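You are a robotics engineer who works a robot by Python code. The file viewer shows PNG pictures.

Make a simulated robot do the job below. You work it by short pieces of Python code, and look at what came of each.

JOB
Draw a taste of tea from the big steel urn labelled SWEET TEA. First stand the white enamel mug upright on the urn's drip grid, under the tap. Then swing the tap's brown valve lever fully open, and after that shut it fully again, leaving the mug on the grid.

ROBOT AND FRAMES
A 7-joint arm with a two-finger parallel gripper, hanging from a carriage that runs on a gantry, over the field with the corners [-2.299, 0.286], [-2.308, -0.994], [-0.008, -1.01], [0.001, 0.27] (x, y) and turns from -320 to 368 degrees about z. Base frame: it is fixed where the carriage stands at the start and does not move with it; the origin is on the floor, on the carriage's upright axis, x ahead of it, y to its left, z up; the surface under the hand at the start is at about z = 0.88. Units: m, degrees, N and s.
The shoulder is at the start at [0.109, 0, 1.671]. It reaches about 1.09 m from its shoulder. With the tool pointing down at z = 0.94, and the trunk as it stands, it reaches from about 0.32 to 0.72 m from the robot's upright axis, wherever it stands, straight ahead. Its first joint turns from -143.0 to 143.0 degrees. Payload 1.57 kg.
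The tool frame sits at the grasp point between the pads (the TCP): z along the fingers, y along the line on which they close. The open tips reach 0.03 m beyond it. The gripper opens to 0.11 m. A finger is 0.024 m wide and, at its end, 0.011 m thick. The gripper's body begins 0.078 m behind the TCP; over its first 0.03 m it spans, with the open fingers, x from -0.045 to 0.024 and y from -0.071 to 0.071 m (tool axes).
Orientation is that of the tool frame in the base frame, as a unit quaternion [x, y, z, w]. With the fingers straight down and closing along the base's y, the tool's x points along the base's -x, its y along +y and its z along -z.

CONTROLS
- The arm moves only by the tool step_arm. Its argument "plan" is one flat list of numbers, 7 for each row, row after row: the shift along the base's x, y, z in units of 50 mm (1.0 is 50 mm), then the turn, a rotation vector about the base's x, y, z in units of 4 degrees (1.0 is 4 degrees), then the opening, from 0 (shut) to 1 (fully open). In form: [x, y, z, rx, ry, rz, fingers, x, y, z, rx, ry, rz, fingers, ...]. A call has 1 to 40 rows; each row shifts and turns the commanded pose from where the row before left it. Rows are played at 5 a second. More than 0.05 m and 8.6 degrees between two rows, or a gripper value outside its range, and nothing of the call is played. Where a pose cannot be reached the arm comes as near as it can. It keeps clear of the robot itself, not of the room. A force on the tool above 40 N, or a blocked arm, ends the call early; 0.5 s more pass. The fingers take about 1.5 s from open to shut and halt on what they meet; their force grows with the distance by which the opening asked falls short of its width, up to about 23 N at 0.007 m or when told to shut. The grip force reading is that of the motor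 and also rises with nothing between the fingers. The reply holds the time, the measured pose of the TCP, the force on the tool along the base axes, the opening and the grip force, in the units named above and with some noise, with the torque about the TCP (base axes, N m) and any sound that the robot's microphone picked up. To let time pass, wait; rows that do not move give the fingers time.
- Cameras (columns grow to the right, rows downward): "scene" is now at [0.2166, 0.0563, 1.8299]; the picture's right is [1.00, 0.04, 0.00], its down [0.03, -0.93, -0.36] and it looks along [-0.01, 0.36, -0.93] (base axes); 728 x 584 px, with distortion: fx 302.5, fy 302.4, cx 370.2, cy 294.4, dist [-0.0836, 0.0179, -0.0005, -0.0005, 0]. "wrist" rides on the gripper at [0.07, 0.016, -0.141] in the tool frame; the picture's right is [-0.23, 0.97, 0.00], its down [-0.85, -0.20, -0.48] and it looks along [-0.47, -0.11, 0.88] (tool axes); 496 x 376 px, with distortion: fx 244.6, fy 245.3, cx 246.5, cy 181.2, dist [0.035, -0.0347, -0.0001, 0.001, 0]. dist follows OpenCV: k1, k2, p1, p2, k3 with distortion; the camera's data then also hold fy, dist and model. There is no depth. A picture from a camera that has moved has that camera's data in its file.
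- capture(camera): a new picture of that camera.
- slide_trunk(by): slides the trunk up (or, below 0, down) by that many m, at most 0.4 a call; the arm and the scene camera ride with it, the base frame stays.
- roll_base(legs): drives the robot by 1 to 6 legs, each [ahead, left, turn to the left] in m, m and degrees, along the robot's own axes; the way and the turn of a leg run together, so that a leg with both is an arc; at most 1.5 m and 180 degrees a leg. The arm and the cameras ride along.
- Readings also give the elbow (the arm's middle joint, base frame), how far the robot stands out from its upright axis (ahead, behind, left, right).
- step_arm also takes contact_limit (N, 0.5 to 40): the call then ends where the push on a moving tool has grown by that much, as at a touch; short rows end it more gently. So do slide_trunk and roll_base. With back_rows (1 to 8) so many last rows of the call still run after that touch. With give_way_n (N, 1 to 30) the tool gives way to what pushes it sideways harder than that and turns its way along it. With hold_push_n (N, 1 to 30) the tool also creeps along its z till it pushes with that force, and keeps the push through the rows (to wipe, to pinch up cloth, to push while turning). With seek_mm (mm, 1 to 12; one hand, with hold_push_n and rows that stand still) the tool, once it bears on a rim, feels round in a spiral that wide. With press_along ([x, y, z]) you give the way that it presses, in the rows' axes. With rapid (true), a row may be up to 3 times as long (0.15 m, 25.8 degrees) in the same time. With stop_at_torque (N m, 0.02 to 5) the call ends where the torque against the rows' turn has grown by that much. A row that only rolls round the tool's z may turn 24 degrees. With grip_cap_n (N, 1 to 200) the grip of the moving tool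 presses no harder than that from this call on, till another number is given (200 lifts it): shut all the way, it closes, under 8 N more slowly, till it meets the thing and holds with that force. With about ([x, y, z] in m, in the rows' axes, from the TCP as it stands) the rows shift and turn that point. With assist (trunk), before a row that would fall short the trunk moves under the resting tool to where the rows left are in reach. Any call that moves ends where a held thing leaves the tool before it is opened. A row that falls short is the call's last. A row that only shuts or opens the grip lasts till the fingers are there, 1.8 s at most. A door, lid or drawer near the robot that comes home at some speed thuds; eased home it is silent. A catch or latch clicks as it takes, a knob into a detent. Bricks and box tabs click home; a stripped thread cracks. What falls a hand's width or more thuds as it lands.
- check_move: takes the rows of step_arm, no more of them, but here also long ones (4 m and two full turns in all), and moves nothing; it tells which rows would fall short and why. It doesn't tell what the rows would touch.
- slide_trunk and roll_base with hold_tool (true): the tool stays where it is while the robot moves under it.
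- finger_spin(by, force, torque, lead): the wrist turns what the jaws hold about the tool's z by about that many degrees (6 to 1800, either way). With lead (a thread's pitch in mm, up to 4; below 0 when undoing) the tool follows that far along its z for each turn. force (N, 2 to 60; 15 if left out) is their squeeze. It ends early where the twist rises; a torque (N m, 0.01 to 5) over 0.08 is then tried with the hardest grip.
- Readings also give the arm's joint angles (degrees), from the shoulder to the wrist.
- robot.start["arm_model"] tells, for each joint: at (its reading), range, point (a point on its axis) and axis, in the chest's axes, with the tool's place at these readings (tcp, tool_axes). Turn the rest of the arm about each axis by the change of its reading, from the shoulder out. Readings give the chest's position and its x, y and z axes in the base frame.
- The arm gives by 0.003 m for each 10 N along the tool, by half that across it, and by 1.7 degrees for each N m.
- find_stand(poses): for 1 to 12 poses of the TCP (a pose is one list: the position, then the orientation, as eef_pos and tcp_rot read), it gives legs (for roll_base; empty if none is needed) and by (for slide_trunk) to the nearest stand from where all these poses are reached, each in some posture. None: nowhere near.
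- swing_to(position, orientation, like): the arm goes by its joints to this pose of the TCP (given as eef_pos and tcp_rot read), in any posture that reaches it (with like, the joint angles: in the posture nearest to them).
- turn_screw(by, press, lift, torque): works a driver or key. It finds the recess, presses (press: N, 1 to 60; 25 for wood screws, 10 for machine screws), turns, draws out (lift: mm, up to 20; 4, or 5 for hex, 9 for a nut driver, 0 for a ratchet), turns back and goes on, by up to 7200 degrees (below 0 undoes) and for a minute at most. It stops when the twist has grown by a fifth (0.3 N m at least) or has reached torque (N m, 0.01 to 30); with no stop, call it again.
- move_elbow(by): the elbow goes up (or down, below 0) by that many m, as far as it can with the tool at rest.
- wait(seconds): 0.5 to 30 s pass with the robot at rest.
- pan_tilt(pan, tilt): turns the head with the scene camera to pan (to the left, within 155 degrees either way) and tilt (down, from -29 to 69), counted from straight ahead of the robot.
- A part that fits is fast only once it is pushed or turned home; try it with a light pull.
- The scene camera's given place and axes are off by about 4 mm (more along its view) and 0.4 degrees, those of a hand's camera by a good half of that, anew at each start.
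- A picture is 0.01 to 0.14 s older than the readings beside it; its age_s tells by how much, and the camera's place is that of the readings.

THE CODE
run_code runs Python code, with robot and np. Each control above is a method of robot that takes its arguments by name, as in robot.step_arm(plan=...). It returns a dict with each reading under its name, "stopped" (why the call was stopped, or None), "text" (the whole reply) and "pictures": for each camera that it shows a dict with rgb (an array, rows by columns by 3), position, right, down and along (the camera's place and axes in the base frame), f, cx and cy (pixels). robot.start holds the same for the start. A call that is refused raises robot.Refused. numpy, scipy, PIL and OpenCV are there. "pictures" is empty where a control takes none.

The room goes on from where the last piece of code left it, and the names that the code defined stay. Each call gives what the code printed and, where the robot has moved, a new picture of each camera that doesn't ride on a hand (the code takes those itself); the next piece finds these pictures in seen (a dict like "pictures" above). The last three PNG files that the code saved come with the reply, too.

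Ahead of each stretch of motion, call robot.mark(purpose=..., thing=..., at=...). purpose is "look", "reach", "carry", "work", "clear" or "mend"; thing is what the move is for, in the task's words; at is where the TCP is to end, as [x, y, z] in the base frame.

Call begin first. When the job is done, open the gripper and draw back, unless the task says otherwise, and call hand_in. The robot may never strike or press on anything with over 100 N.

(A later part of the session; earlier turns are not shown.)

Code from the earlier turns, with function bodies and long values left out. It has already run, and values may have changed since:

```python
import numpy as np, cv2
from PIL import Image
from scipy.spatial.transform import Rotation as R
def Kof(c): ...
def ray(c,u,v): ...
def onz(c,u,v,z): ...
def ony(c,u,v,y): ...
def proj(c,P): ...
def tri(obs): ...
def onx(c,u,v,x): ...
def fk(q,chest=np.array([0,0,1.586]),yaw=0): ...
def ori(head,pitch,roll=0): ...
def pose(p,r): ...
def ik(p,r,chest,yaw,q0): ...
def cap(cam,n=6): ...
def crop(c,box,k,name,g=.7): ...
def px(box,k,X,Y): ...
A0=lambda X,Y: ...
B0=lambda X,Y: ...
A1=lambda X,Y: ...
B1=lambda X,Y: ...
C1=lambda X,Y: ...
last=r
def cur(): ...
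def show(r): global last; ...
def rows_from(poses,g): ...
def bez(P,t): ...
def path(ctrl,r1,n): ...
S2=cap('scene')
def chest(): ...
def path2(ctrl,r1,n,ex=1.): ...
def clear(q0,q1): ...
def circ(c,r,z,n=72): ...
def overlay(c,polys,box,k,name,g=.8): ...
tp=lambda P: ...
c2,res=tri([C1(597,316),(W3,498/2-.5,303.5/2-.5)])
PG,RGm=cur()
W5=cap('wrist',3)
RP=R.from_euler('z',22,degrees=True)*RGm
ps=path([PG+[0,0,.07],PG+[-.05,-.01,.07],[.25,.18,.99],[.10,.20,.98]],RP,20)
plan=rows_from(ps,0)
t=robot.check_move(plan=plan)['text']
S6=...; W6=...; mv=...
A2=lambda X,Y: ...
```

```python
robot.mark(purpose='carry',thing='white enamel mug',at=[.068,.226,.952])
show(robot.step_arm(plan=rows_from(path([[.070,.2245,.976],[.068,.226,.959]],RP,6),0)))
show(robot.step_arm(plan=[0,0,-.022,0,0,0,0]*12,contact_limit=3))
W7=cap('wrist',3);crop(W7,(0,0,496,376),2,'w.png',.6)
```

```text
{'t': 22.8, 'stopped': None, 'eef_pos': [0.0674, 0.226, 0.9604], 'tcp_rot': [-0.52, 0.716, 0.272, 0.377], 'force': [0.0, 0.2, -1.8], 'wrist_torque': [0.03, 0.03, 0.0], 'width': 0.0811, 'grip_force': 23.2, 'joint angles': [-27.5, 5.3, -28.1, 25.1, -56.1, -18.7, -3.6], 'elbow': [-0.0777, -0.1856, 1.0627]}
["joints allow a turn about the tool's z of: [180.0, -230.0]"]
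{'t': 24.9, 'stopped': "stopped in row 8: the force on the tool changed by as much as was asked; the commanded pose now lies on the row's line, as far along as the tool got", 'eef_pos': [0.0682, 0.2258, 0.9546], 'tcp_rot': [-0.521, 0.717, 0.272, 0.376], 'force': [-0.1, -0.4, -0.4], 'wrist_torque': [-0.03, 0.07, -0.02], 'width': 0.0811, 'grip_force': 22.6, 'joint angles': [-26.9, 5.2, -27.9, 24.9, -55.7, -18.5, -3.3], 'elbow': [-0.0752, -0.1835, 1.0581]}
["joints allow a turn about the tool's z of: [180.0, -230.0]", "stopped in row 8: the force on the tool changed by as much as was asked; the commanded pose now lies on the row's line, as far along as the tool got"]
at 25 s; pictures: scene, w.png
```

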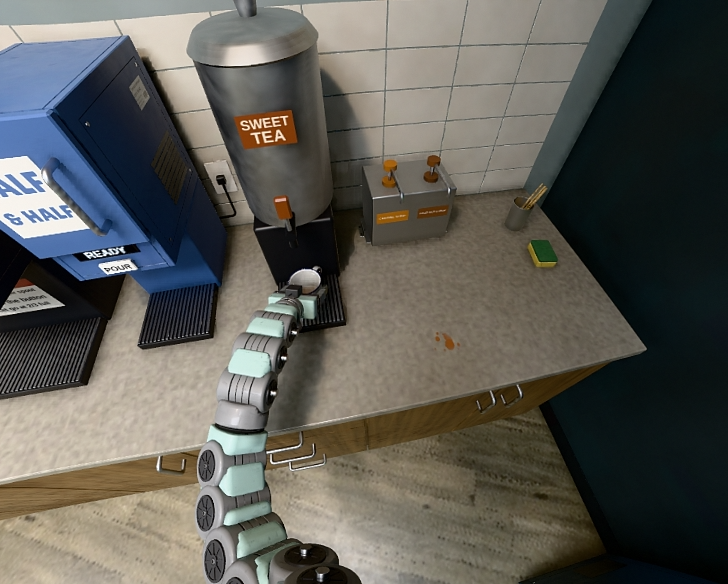

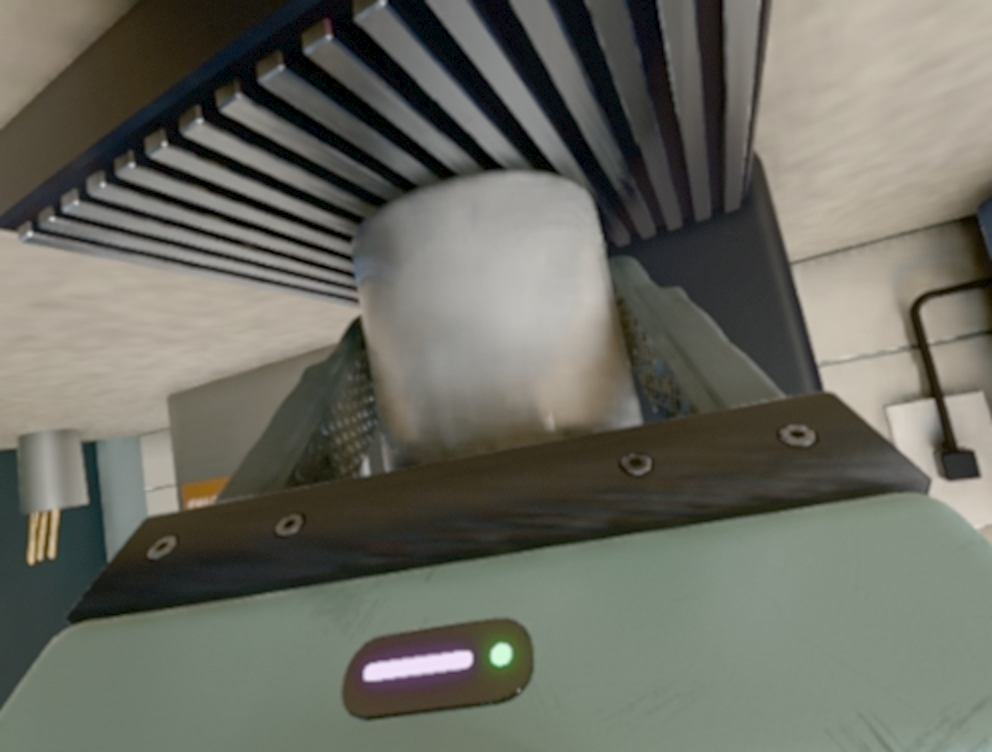

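```python
PM,RM=cur();zt=RM.as_matrix()[:,2]
BACK=np.array([.066,.125,1.03]);RB=ori(90,35)
p0,r0=cur();rv=(RB*r0.inv()).as_rotvec();ps=[]
n=11
for i in range(1,n+1):
    t=.5-.5*np.cos(np.pi*i/n);u=np.clip((t-.35)/.65,0,1);u=u*u*(3-2*u)
    ps.append((bez([p0,p0-.075*zt,p0-.11*zt,BACK],t),R.from_rotvec(rv*u)*r0))
for a,b in ps:
    P=np.array([[x,y,z] for x in(-.012,.012) for y in(-.055,.055) for z in(.03,.015,0,-.02)])@b.as_matrix().T+a
    dr=np.maximum(np.linalg.norm(P[:,:2]-PM[:2],axis=1)-.043,0);dz=np.maximum(P[:,2]-.992,0)
    print(a,np.hypot(dr,dz).min().round(4))
plan=[0,0,0,0,0,0,1]+rows_from(ps,1)
t=robot.check_move(plan=plan)['text'];print(t)
if 'short' not in t:
    robot.mark(purpose='clear',thing='white enamel mug',at=BACK.tolist())
    show(robot.step_arm(plan=plan))
    W8=cap('wrist');S8=cap('scene')
    overlay(W8,[circ(PM,.043,.9895)],(0,0,496,376),2,'w.png',.6)
```

```text
[0.067  0.2223 0.9572] 0.012
[0.0638 0.2124 0.9644] 0.0121
[0.0593 0.1982 0.9748] 0.0119
[0.0546 0.182  0.9866] 0.0132
[0.0511 0.1662 0.9982] 0.0186
[0.05   0.1525 1.0084] 0.0282
[0.0516 0.1417 1.0166] 0.0351
[0.0556 0.1339 1.0227] 0.0415
[0.0605 0.1288 1.0268] 0.0474
[0.0645 0.1259 1.0292] 0.052
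[0.066 0.125 1.03 ] 0.0537
would fall short: row 10, 11 (row 10: joint 3, 4 at its end (1 is at the shoulder); short by 0.003 m and 1.0 degrees; the last pose is in reach with the trunk moved by 0.05 m; with assist the robot looks for a place from which the rows are in reach)
at 25 s; pictures: scene
```

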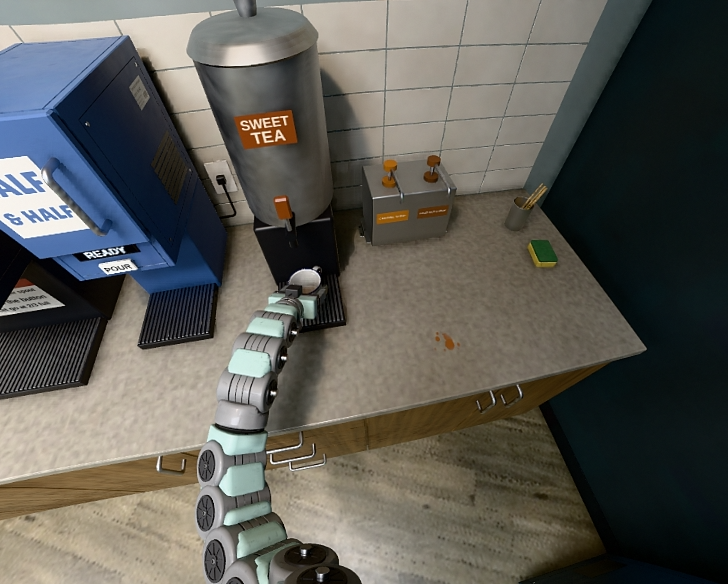

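```python
BACK=np.array([.066,.132,1.012]);RB=ori(88,25)
p0,r0=cur();rv=(RB*r0.inv()).as_rotvec();ps=[]
for i in range(1,n+1):
    t=.5-.5*np.cos(np.pi*i/n);u=np.clip((t-.35)/.65,0,1);u=u*u*(3-2*u)
    ps.append((bez([p0,p0-.065*zt,p0-.095*zt,BACK],t),R.from_rotvec(rv*u)*r0))
cl=[]
for a,b in ps:
    P=np.array([[x,y,z] for x in(-.012,.012) for y in(-.055,.055) for z in(.03,.015,0,-.02)])@b.as_matrix().T+a
    dr=np.maximum(np.linalg.norm(P[:,:2]-PM[:2],axis=1)-.043,0);dz=np.maximum(P[:,2]-.992,0)
    cl.append(np.hypot(dr,dz).min())
print(np.round(cl,3))
plan=[0,0,0,0,0,0,1]+rows_from(ps,1)
t=robot.check_move(plan=plan)['text'];print(t)
if 'short' not in t and min(cl)>.01:
    robot.mark(purpose='clear',thing='white enamel mug',at=BACK.tolist())
    show(robot.step_arm(plan=plan))
    W8=cap('wrist');S8=cap('scene')
    overlay(W8,[circ(PM,.043,.9895)],(0,0,496,376),2,'w.png',.6)
```

```text
[0.012 0.012 0.012 0.012 0.015 0.022 0.027 0.033 0.038 0.043 0.043]
every row is in reach
{'t': 28.0, 'stopped': None, 'eef_pos': [0.0641, 0.1323, 1.0121], 'tcp_rot': [-0.586, 0.606, 0.375, 0.386], 'force': [0.1, 0.2, -0.1], 'wrist_torque': [0.01, 0.03, 0.0], 'width': 0.1099, 'grip_force': 0.0, 'joint angles': [-40.8, 0.1, -23.8, 35.9, -21.6, -23.4, -36.4], 'elbow': [-0.0613, -0.2725, 1.0311]}
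["joints allow a turn about the tool's z of: [220.0, -230.0]"]
at 28 s; pictures: scene, w.png
```

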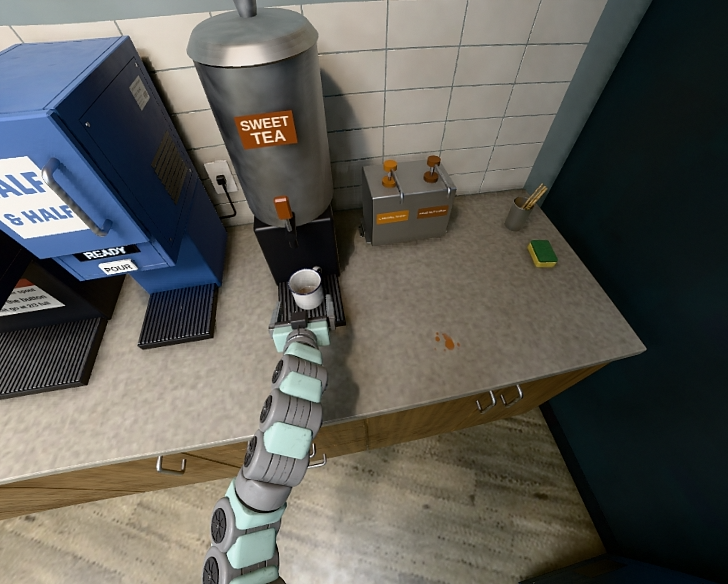

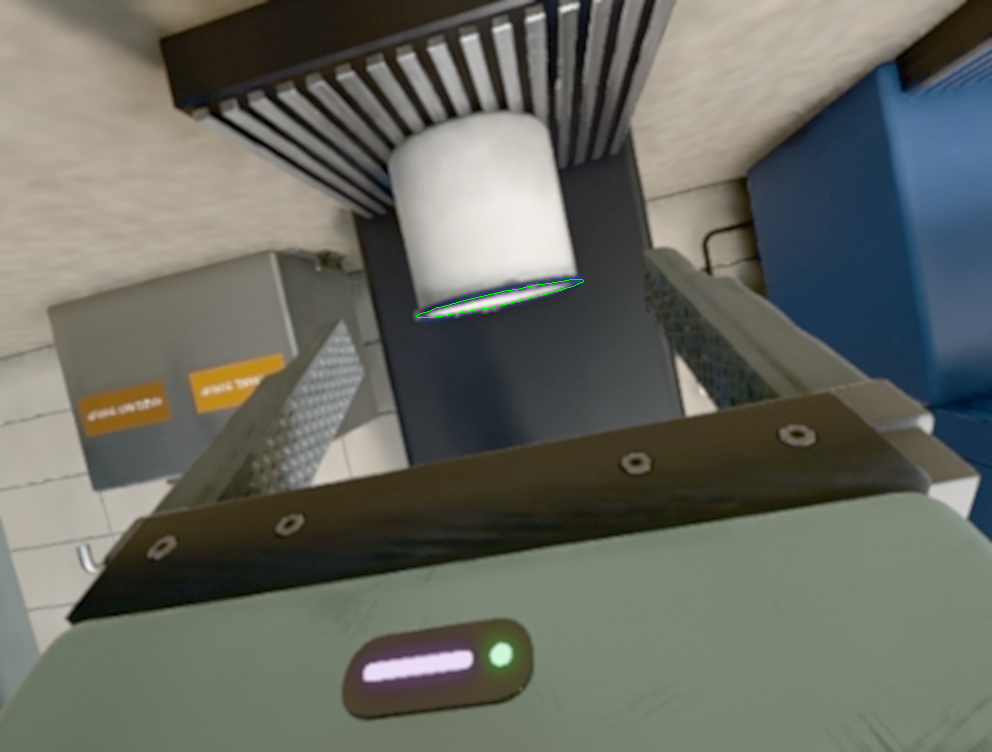

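```python
robot.mark(purpose='reach',thing="tap's brown valve lever",at=[.068,.227,1.24])
show(robot.slide_trunk(by=.15))
W9=cap('wrist',8)
a=crop(W9,(0,0,496,376),2,'w.png',.6);a.rotate(180).save('w.png')
uv=proj(W9,[.068,.227,1.19])[0].round().astype(int);b9=(uv[0]-55,uv[1]-75,uv[0]+55,uv[1]+75);print(b9)
crop(W9,b9,7,'a.png',.55).rotate(180).save('a.png')
```

```text
{'t': 30.4, 'stopped': None, 'eef_pos': [0.0656, 0.1329, 1.1611], 'tcp_rot': [-0.584, 0.608, 0.374, 0.387], 'force': [0.0, 0.2, 0.4], 'wrist_torque': [0.01, 0.03, 0.02], 'width': 0.1099, 'grip_force': 0.0, 'joint angles': [-40.8, 0.1, -23.9, 35.9, -21.7, -23.4, -36.5], 'elbow': [-0.0639, -0.2722, 1.1807]}
(np.int64(207), np.int64(124), np.int64(317), np.int64(274))
at 30 s; pictures: scene, w.png, a.png
```

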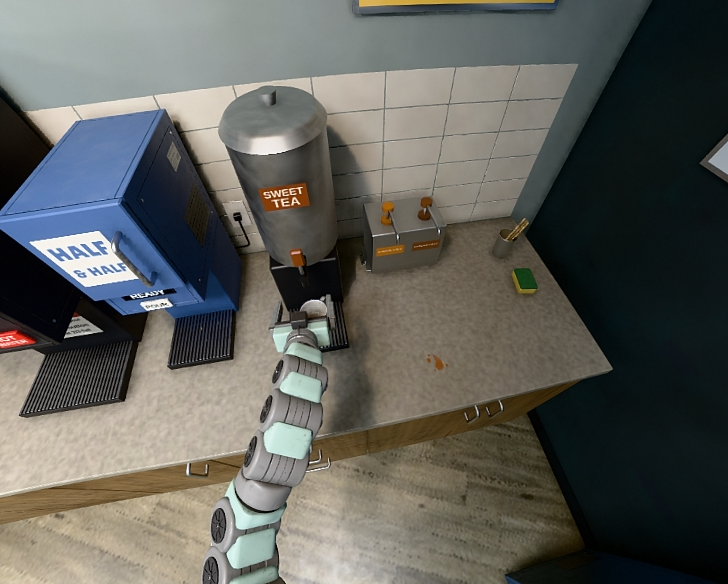

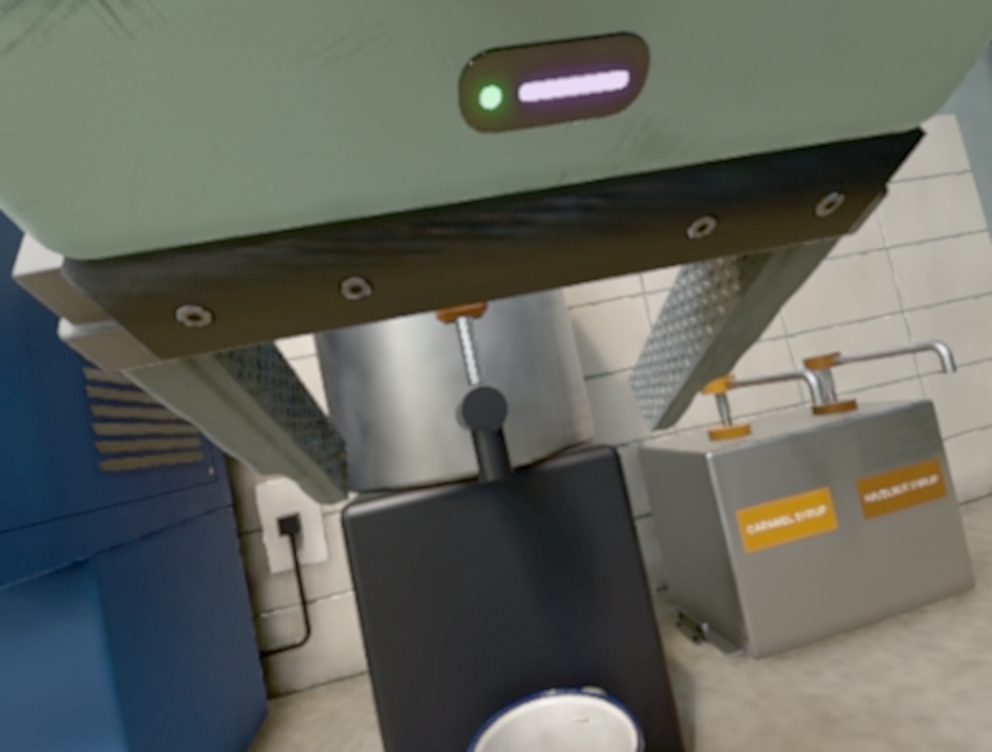

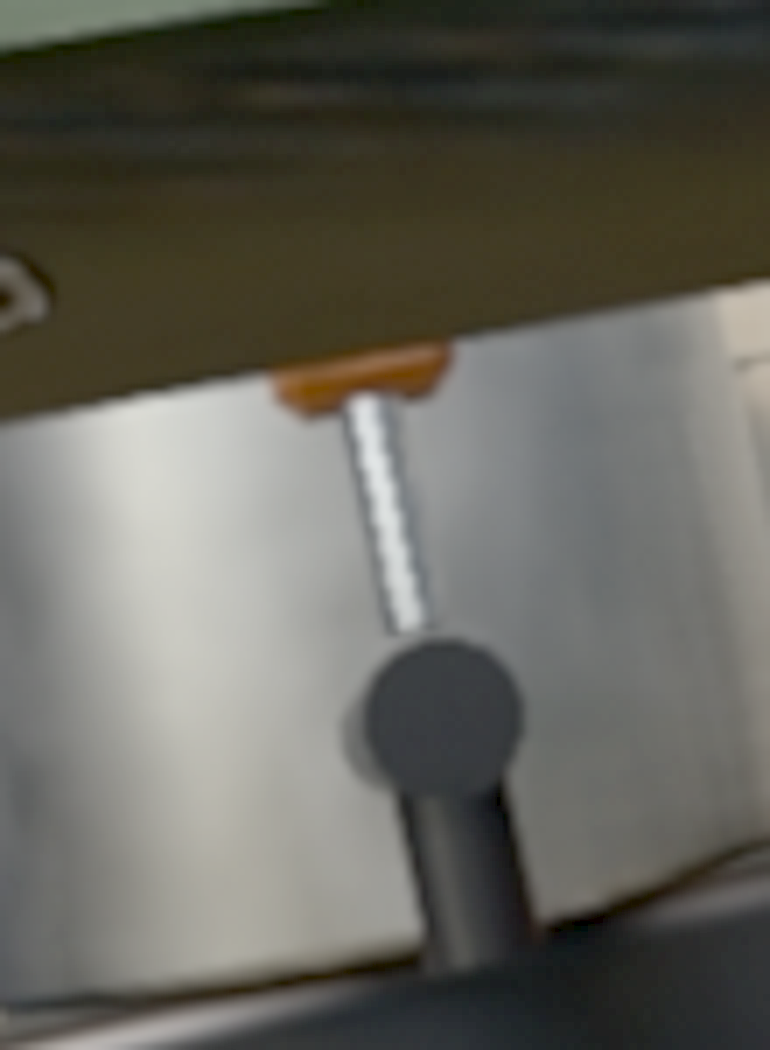

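```python
show(robot.slide_trunk(by=.11))
W10=cap('wrist',10);S10=cap('scene')
a=crop(W10,(0,0,496,376),2,'w.png',.6);a.rotate(180).save('w.png')
uv=proj(W10,[.068,.227,1.195])[0].round().astype(int);b10=(uv[0]-55,uv[1]-75,uv[0]+55,uv[1]+75);print(b10)
crop(W10,b10,7,'a.png',.55).rotate(180).save('a.png')
```

```text
{'t': 32.3, 'stopped': None, 'eef_pos': [0.0647, 0.1316, 1.2709], 'tcp_rot': [-0.584, 0.608, 0.374, 0.387], 'force': [-1.0, -0.1, 0.4], 'wrist_torque': [0.0, 0.0, -0.01], 'width': 0.1099, 'grip_force': 0.1, 'joint angles': [-40.6, 0.0, -23.9, 35.8, -21.5, -23.3, -36.6], 'elbow': [-0.0631, -0.2733, 1.2915]}
(np.int64(185), np.int64(21), np.int64(295), np.int64(171))
at 32 s; pictures: scene, w.png, a.png
```

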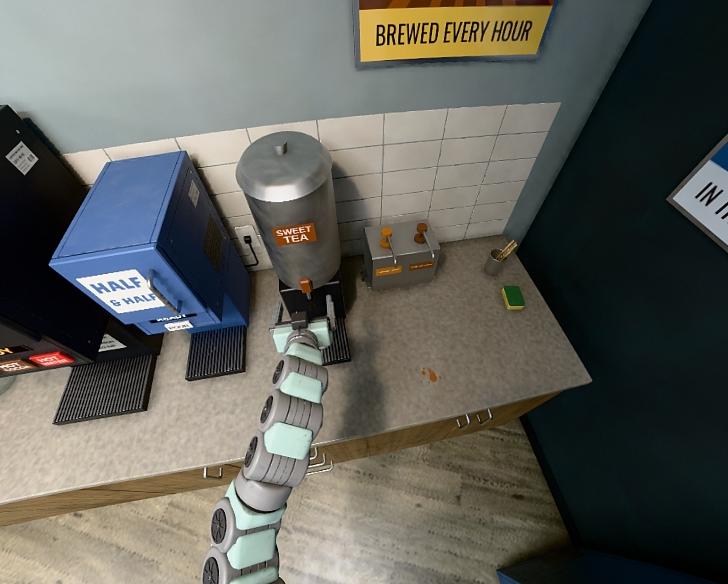

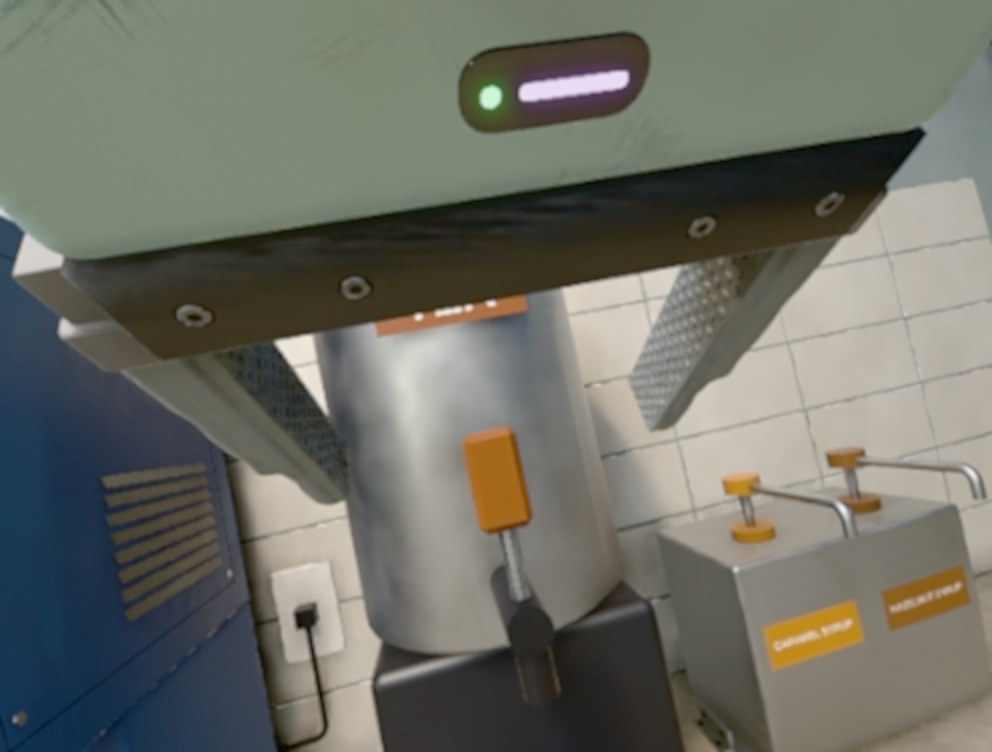

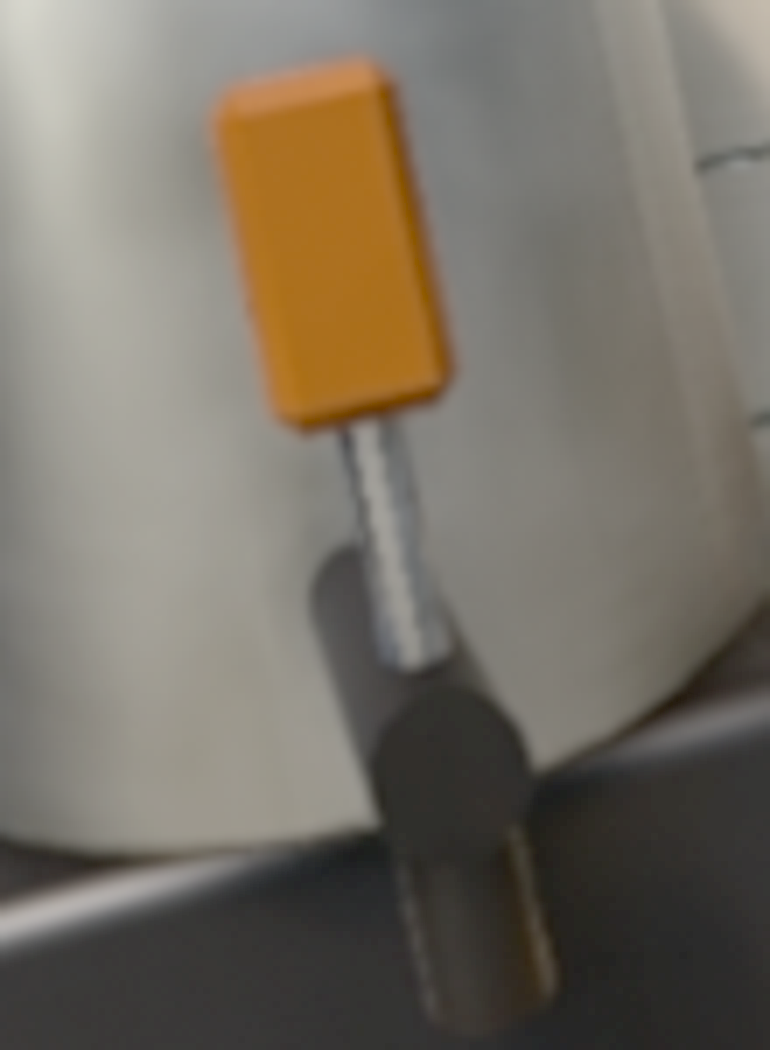

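```python
D9=lambda X,Y:(W9,)+px(b9,7,770-X,1050-Y)
D10=lambda X,Y:(W10,)+px(b10,7,770-X,1050-Y)
print('stem foot',tri([D9(411,631),D10(413,660)]))
print('paddle bottom',tri([D9(366,405),D10(368,413)]))
print('pipe end',tri([D9(444,717),D10(452,770)]))
print('spout end',tri([D9(480,962),D10(490,1003)]))
for n,(X,Y) in dict(top=(300,68),L=(240,270),Rr=(428,235),botL=(272,410),botR=(455,375),topL=(214,115),topR=(398,85),stemtop=(372,420),foot=(413,660)).items(): print(n,ony(*D10(X,Y),.227))
```

```text
stem foot (array([0.069 , 0.2303, 1.1736]), [0.0, 0.0])
paddle bottom (array([0.07  , 0.2332, 1.2088]), [0.0002, 0.0002])
pipe end (array([0.0705, 0.2238, 1.1599]), [0.0, 0.0])
spout end (array([0.0695, 0.2319, 1.1234]), [0.0004, 0.0004])
top [0.0702 0.227  1.2612]
L [0.0555 0.227  1.2345]
Rr [0.0837 0.227  1.2332]
botL [0.056  0.227  1.2139]
botR [0.0833 0.227  1.2125]
topL [0.0564 0.227  1.2572]
topR [0.084  0.227  1.2556]
stemtop [0.0699 0.227  1.2091]
foot [0.0686 0.227  1.1748]
at 32 s; pictures: none, as the robot has not moved
```

```python
H=np.array([.0697,.231,1.174]);RAD=.062
def arcp(th): 
    t=np.radians(th);return H+RAD*np.array([0,-np.sin(t),np.cos(t)])
for p0_,k in [(55,1),(45,1),(45,.75),(40,.6),(35,.5)]:
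    RL=ori(90,p0_)
    ps=path([arcp(0)-.05*RL.as_matrix()[:,2],arcp(0)],RL,10)+[(arcp(t),ori(90,p0_-k*t)) for t in range(10,101,10)]+[(arcp(t),ori(90,p0_-k*t)) for t in range(90,-11,-10)]
    print(p0_,k,robot.check_move(plan=rows_from(ps,.5))['text'])
```

```text
55 1 would fall short: row 20, 21 (row 20: the arm can't take that pose from this posture; short by 0.008 m and 7.0 degrees; another posture of the arm reaches the last pose; with assist the robot looks for a place from which the rows are in reach)
45 1 would fall short: row 19, 20, 21 (row 19: the arm can't take that pose from this posture; short by 0.007 m and 6.0 degrees; another posture of the arm reaches the last pose; with assist the robot looks for a place from which the rows are in reach)
45 0.75 every row is in reach
40 0.6 every row is in reach
35 0.5 every row is in reach
at 32 s; pictures: scene
```

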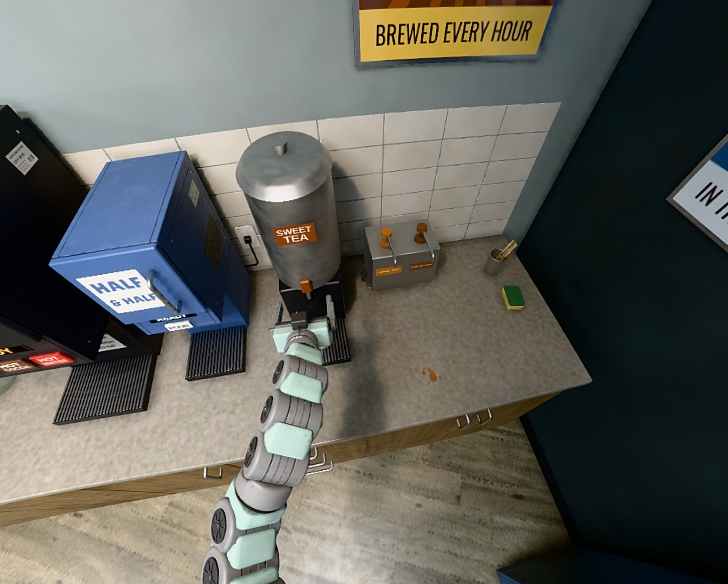

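```python
P0=58
def arco(th): return ori(90,P0-min(th,90))
RL=arco(0)
app=path([arcp(0)-.06*RL.as_matrix()[:,2],arcp(0)],RL,11)
ps=app+[(arcp(t),arco(t)) for t in range(10,101,10)]+[(arcp(t),arco(t)) for t in list(range(90,-1,-10))+[-6]]
t=robot.check_move(plan=rows_from(ps,.5))['text'];print(t)
if 'short' not in t:
    robot.mark(purpose='reach',thing="tap's brown valve lever",at=arcp(0).tolist())
    show(robot.step_arm(plan=rows_from(app,list(np.linspace(.94,.48,8))+[.48]*3)))
    W11=cap('wrist');S11=cap('scene')
    def lever(th):
        Q=R.from_euler('x',th,degrees=True).as_matrix()
        return [np.array([[-.0137,0,.035],[.0137,0,.035],[.0137,0,.087],[-.0137,0,.087],[-.0137,0,.035]])@Q.T+H,np.array([[0,0,0],[0,0,.035]])@Q.T+H]
    overlay(W11,lever(0)+[circ(PM,.043,.9895)],(0,0,496,376),2,'w.png',.6)
```

```text
every row is in reach
{'t': 34.9, 'stopped': None, 'eef_pos': [0.0712, 0.2306, 1.2368], 'tcp_rot': [0.68, -0.68, -0.195, -0.194], 'force': [0.4, -0.2, 0.8], 'wrist_torque': [0.01, 0.01, 0.02], 'width': 0.0531, 'grip_force': 0.0, 'joint angles': [-22.3, 11.8, -21.5, 24.5, -34.4, -33.8, -18.5], 'elbow': [0.003, -0.0958, 1.3722]}
["joints allow a turn about the tool's z of: [190.0, -180.0]"]
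at 35 s; pictures: scene, w.png
```

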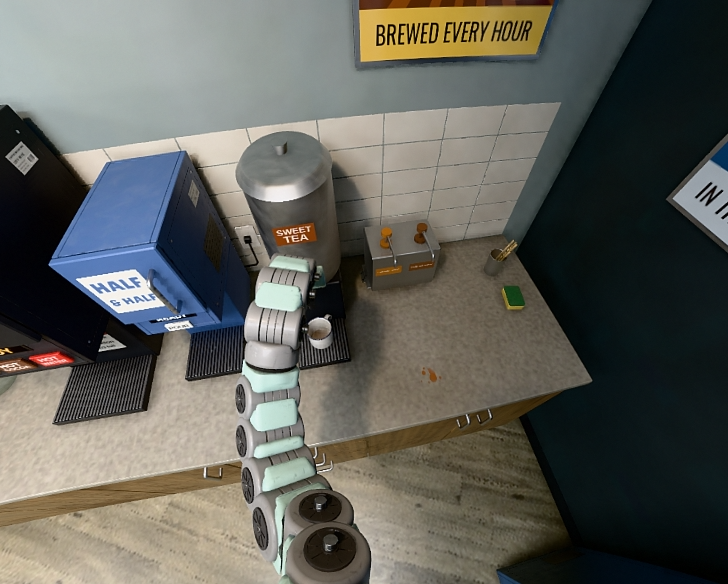

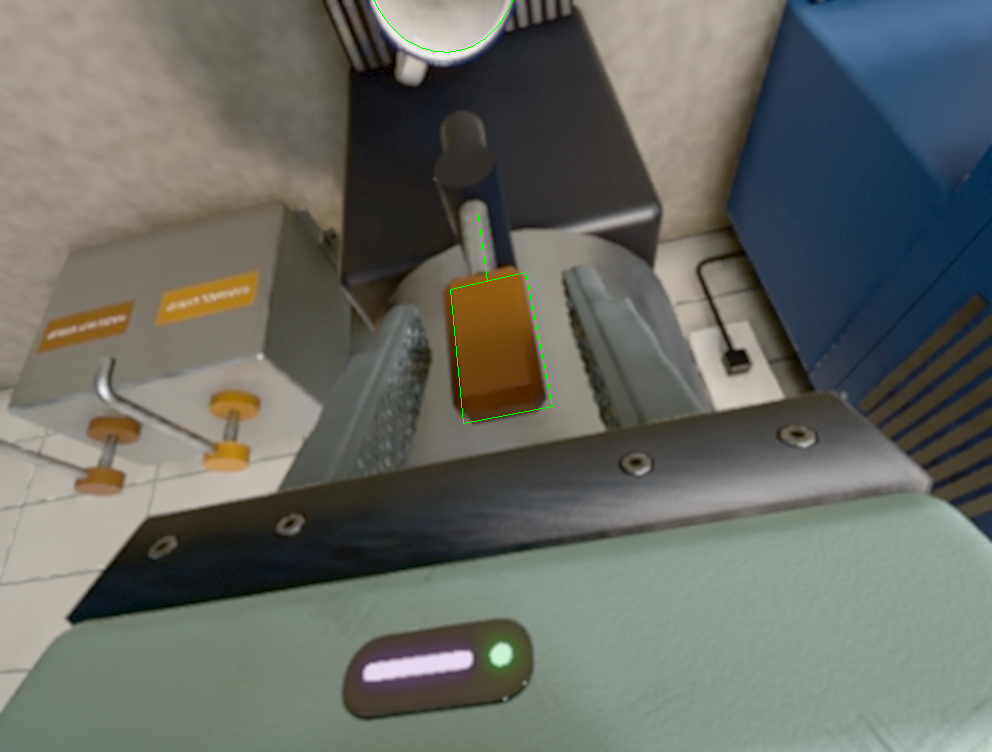

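```python
b11=(200,45,300,225)
crop(W11,b11,6,'a.png',.55)
E=lambda X,Y:(W11,X/2-.5,Y/2-.5)
print('pipe end',tri([D9(444,717),D10(452,770),E(464,166)]))
print('stem foot',tri([D9(411,631),D10(413,660),E(474,210)]))
print('spout end',tri([D9(480,962),D10(490,1003),E(462,129)]))
crop(S11,(295,305,345,360),14,'b.png',.9)
```

```text
pipe end (array([0.0704, 0.2211, 1.1603]), [0.0005, 0.0007, 0.0006])
stem foot (array([0.0696, 0.2308, 1.1735]), [0.0005, 0.0006, 0.0011])
spout end (array([0.0698, 0.2308, 1.1237]), [0.0009, 0.0003, 0.001])
at 35 s; pictures: a.png, b.png
```

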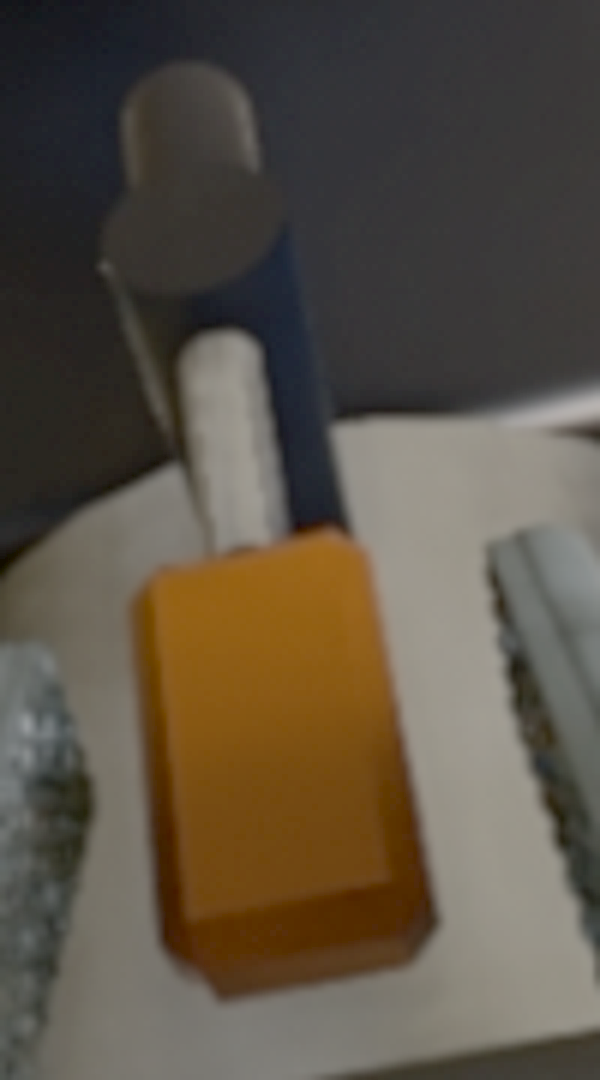

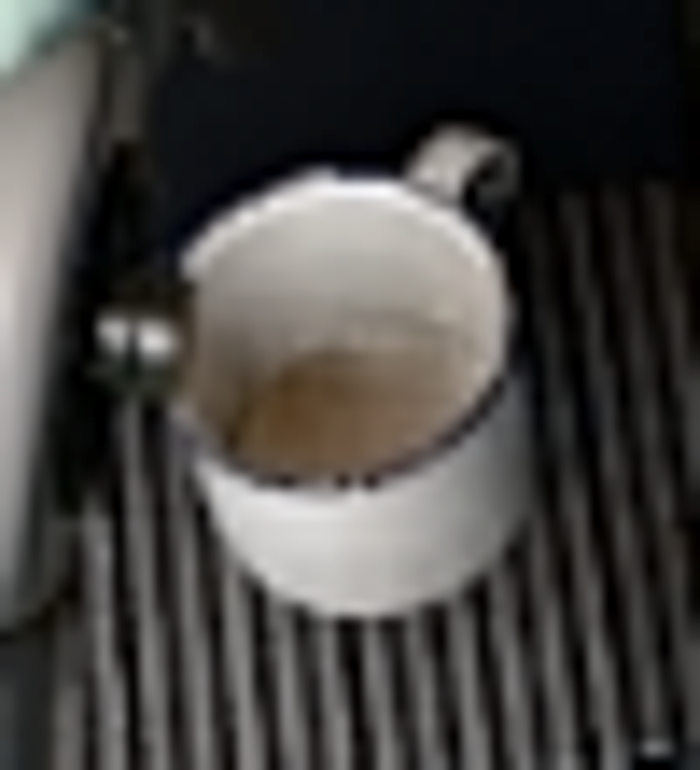

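```python
show(robot.step_arm(plan=[0,0,0,0,0,0,0],grip_cap_n=12))
W12=cap('wrist',4)
overlay(W12,lever(0),(0,0,496,376),2,'w.png',.6)
```

```text
{'t': 36.7, 'stopped': None, 'eef_pos': [0.0712, 0.2305, 1.2364], 'tcp_rot': [0.68, -0.68, -0.194, -0.194], 'force': [0.1, -0.2, -0.4], 'wrist_torque': [-0.02, -0.03, -0.03], 'width': 0.028, 'grip_force': 10.9, 'joint angles': [-22.4, 11.8, -21.4, 24.5, -34.5, -33.7, -18.4], 'elbow': [0.0012, -0.0978, 1.3694]}
['mean force: [-0.16, 0.09, 0.06]', "joints allow a turn about the tool's z of: [190.0, -180.0]"]
at 37 s; pictures: scene, w.png
```

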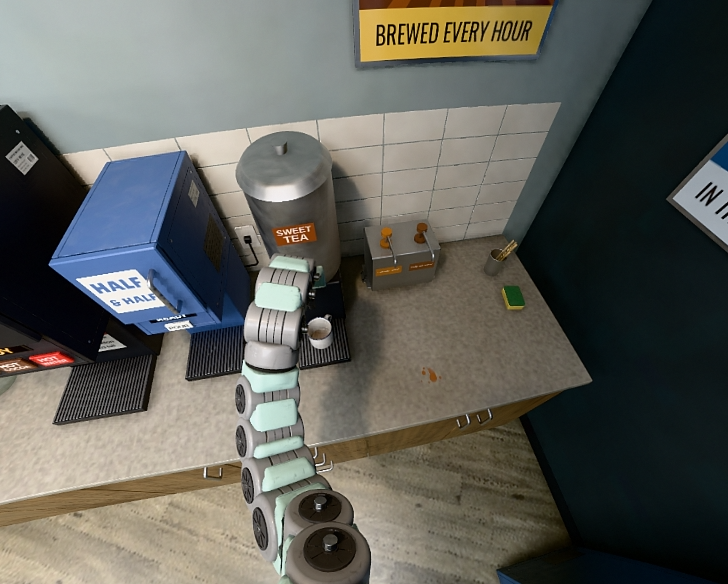

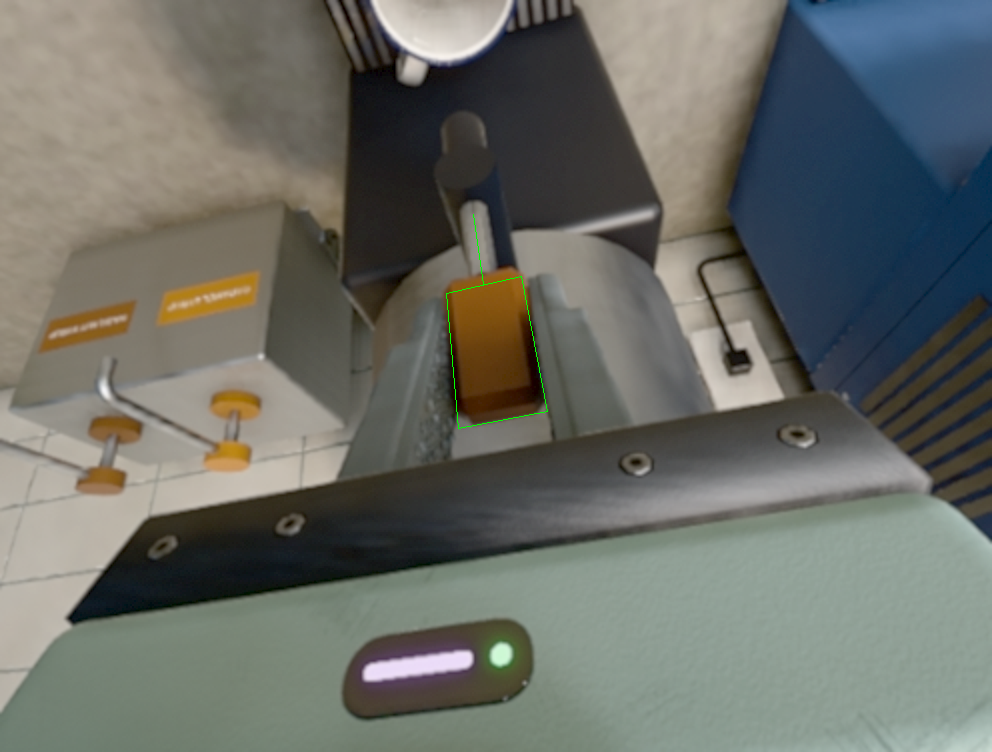

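```python
PL0,RL0=cur()
H=np.array([PL0[0],.2307,1.1735]);RAD=float(np.linalg.norm(PL0-H))
def theta():
    p,rr=cur();d=p-H
    return float(np.degrees(np.arctan2(-d[1],d[2])))
def report(tag):
    p,rr=cur();t=np.radians(theta());F=np.array(last['force'])
    print(tag,'theta %.1f'%theta(),'tool turn %.1f'%np.degrees((rr*RL0.inv()).as_rotvec())[0],'r %.4f'%np.linalg.norm((p-H)[1:]),'Ftan %.1f Frad %.1f'%(F@[0,-np.cos(t),-np.sin(t)],F@[0,-np.sin(t),np.cos(t)]))
def arcrows(ths):
    o=[]
    for a,b in zip(ths[:-1],ths[1:]):
        o+=list((arcp(b)-arcp(a))/.05)+[(min(b,90)-min(a,90))/4,0,0,0]
    return [float(x) for x in o]
def snap(): return robot.capture(camera='wrist')['pictures']['wrist']
def shut_ths(t0):
    ths=[t0,t0-2.5]
    while ths[-1]>-8: ths.append(ths[-1]-(4.4 if ths[-1]>9 else 2.))
    return ths
robot.mark(purpose='work',thing="tap's brown valve lever (swing fully open)",at=arcp(80).tolist())
show(robot.step_arm(plan=arcrows([0,2,5]+list(range(9,102,4))),contact_limit=8));report('open')
shots=[];atstop=False
if theta()>20 and last['width']>.02:
    for i in range(4):
        t0=theta()
        if t0>98: break
        ths=[t0,t0+2,t0+4,t0+6,t0+8]
        while ths[-1]<100: ths.append(ths[-1]+4)
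        show(robot.step_arm(plan=arcrows(ths),contact_limit=7));report('press')
        if last['width']<.02: break
        if last['stopped'] and theta()-t0<3.5: atstop=True;break
    shots.append(snap());THO=theta()
    if last['width']>.02:
        robot.mark(purpose='work',thing="tap's brown valve lever (shut fully)",at=arcp(0).tolist())
        for i in range(3):
            show(robot.step_arm(plan=arcrows(shut_ths(theta())),contact_limit=10));report('shut')
            if theta()<5 or last['width']<.02: break
W13=cap('wrist',4)
if shots: overlay(shots[0],lever(THO),(0,0,496,376),2,'a.png',.6)
overlay(W13,lever(0),(0,0,496,376),2,'w.png',.6)
print(atstop)
```

```text
{'t': 39.8, 'stopped': "stopped in row 13: the force on the tool changed by as much as was asked; the commanded pose now lies on the row's line, as far along as the tool got", 'eef_pos': [0.0704, 0.1912, 1.2219], 'tcp_rot': [-0.561, 0.565, 0.427, 0.429], 'force': [0.2, 2.0, -0.5], 'wrist_torque': [0.05, 0.04, 0.17], 'width': 0.028, 'grip_force': 11.3, 'joint angles': [-23.8, -0.4, -20.9, 28.6, 1.9, -15.1, -45.7], 'elbow': [-0.0301, -0.2586, 1.2468]}
["joints allow a turn about the tool's z of: [250.0, -240.0]", "stopped in row 13: the force on the tool changed by as much as was asked; the commanded pose now lies on the row's line, as far along as the tool got"]
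open theta 39.2 tool turn 42.6 r 0.0625 Ftan -1.2 Frad -1.7
{'t': 41.3, 'stopped': "stopped in row 4: the force on the tool changed by as much as was asked; the commanded pose now lies on the row's line, as far along as the tool got", 'eef_pos': [0.0697, 0.19, 1.221], 'tcp_rot': [-0.544, 0.548, 0.448, 0.451], 'force': [-0.8, 0.8, 1.8], 'wrist_torque': [0.12, -0.09, 0.08], 'width': 0.028, 'grip_force': 11.3, 'joint angles': [-23.9, -0.8, -17.8, 27.9, 11.1, -12.7, -47.1], 'elbow': [-0.0188, -0.2709, 1.2273]}
["joints allow a turn about the tool's z of: [260.0, -260.0]", "stopped in row 4: the force on the tool changed by as much as was asked; the commanded pose now lies on the row's line, as far along as the tool got"]
press theta 40.6 tool turn 47.1 r 0.0626 Ftan -1.8 Frad 0.8
{'t': 45.1, 'stopped': "stopped in row 14: the force on the tool changed by as much as was asked; the commanded pose now lies on the row's line, as far along as the tool got", 'eef_pos': [0.071, 0.2296, 1.2355], 'tcp_rot': [-0.671, 0.675, 0.215, 0.217], 'force': [-0.7, -1.2, -0.9], 'wrist_torque': [-0.04, -0.08, -0.12], 'width': 0.028, 'grip_force': 11.4, 'joint angles': [-21.8, 10.6, -23.8, 25.1, -37.7, -31.9, -21.2], 'elbow': [-0.0095, -0.1118, 1.3686]}
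["joints allow a turn about the tool's z of: [190.0, -190.0]", "stopped in row 14: the force on the tool changed by as much as was asked; the commanded pose now lies on the row's line, as far along as the tool got"]
shut theta 1.0 tool turn 3.7 r 0.0620 Ftan 1.2 Frad -0.9
True
at 45 s; pictures: scene, a.png, w.png
```

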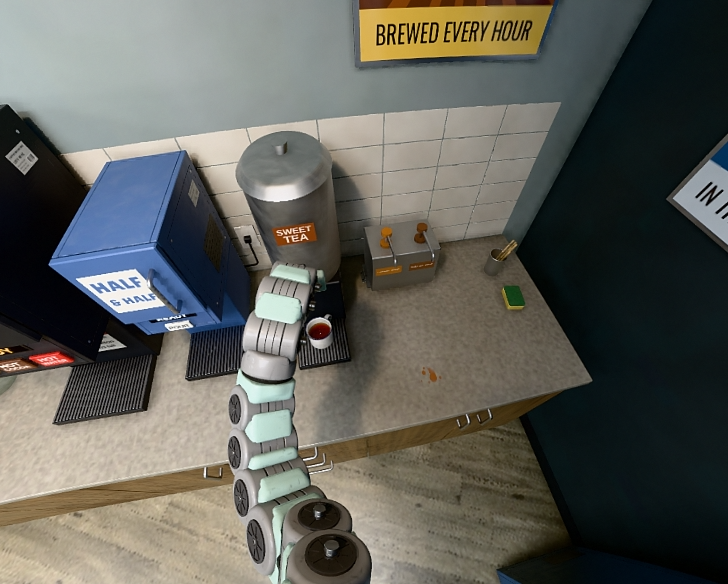

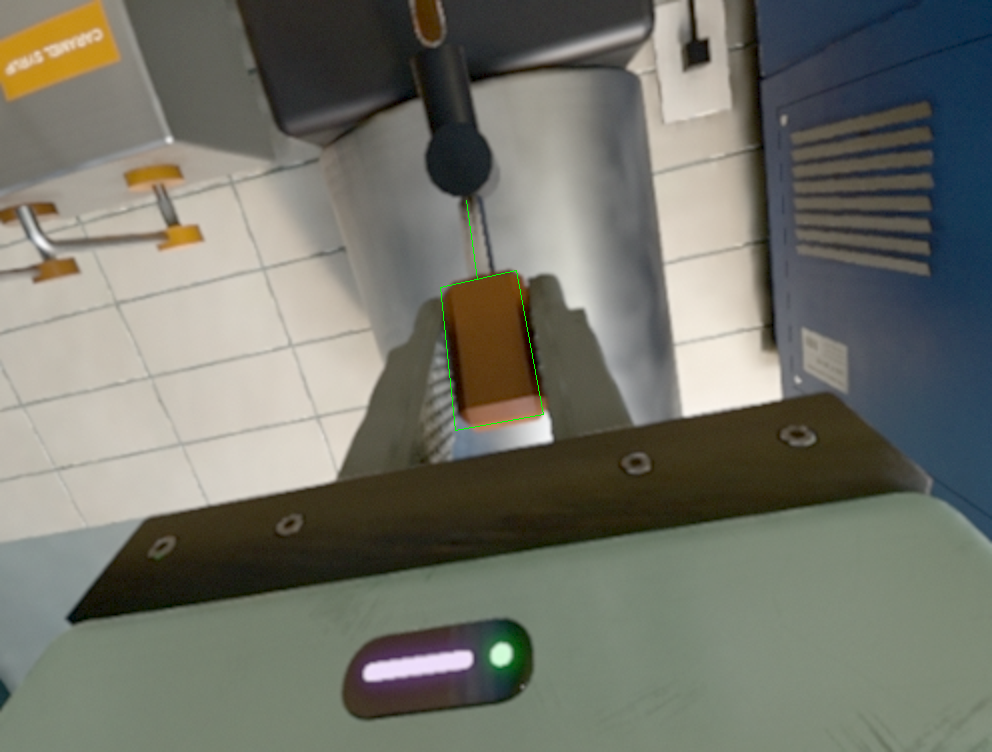

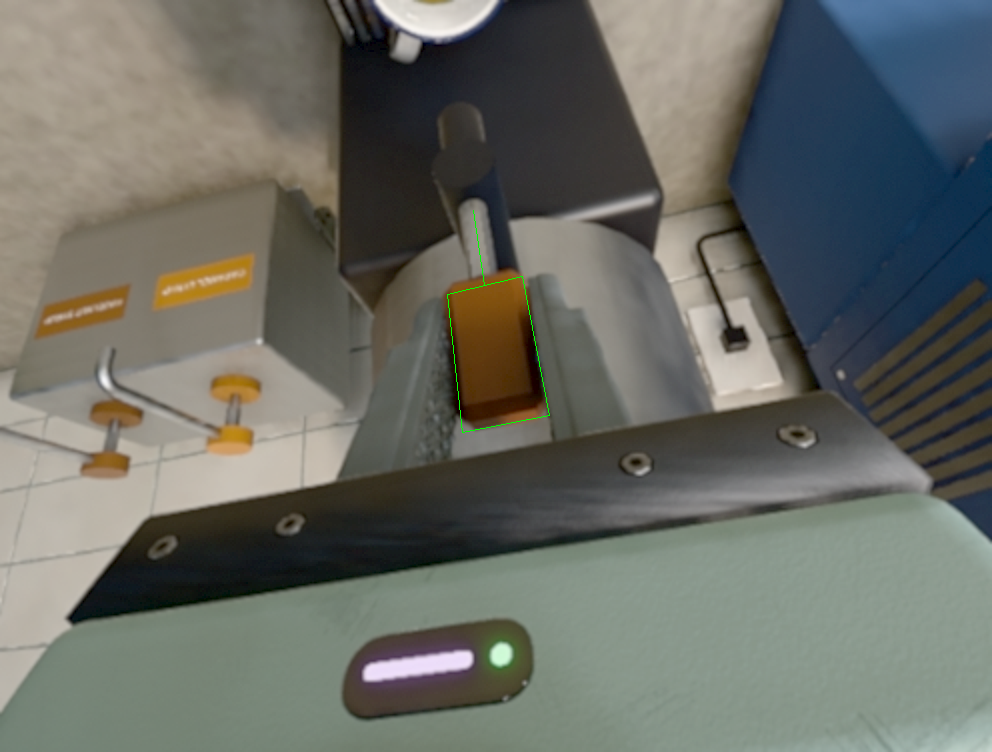

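```python
W14=cap('wrist',10);S14=cap('scene')
def rect(c,y,k=6000):
    xs=np.arange(.04,.10,1/k);zs=np.arange(1.275,1.115,-1/k)
    X,Z=np.meshgrid(xs,zs);uv=proj(c,np.stack([X.ravel(),np.full(X.size,y),Z.ravel()],1)).reshape(*X.shape,2).astype(np.float32)
    return (255*(cv2.remap(c['rgb'],uv[...,0],uv[...,1],cv2.INTER_CUBIC)/255.)**.55).astype(np.uint8)
a=np.hstack([rect(W11,.222),rect(W12,.222),rect(W14,.222)])
a[::60]=(0,255,0)
Image.fromarray(a).save('a.png')
crop(S14,(295,305,345,360),14,'b.png',.9)
```

```text
at 45 s; pictures: a.png, b.png
```

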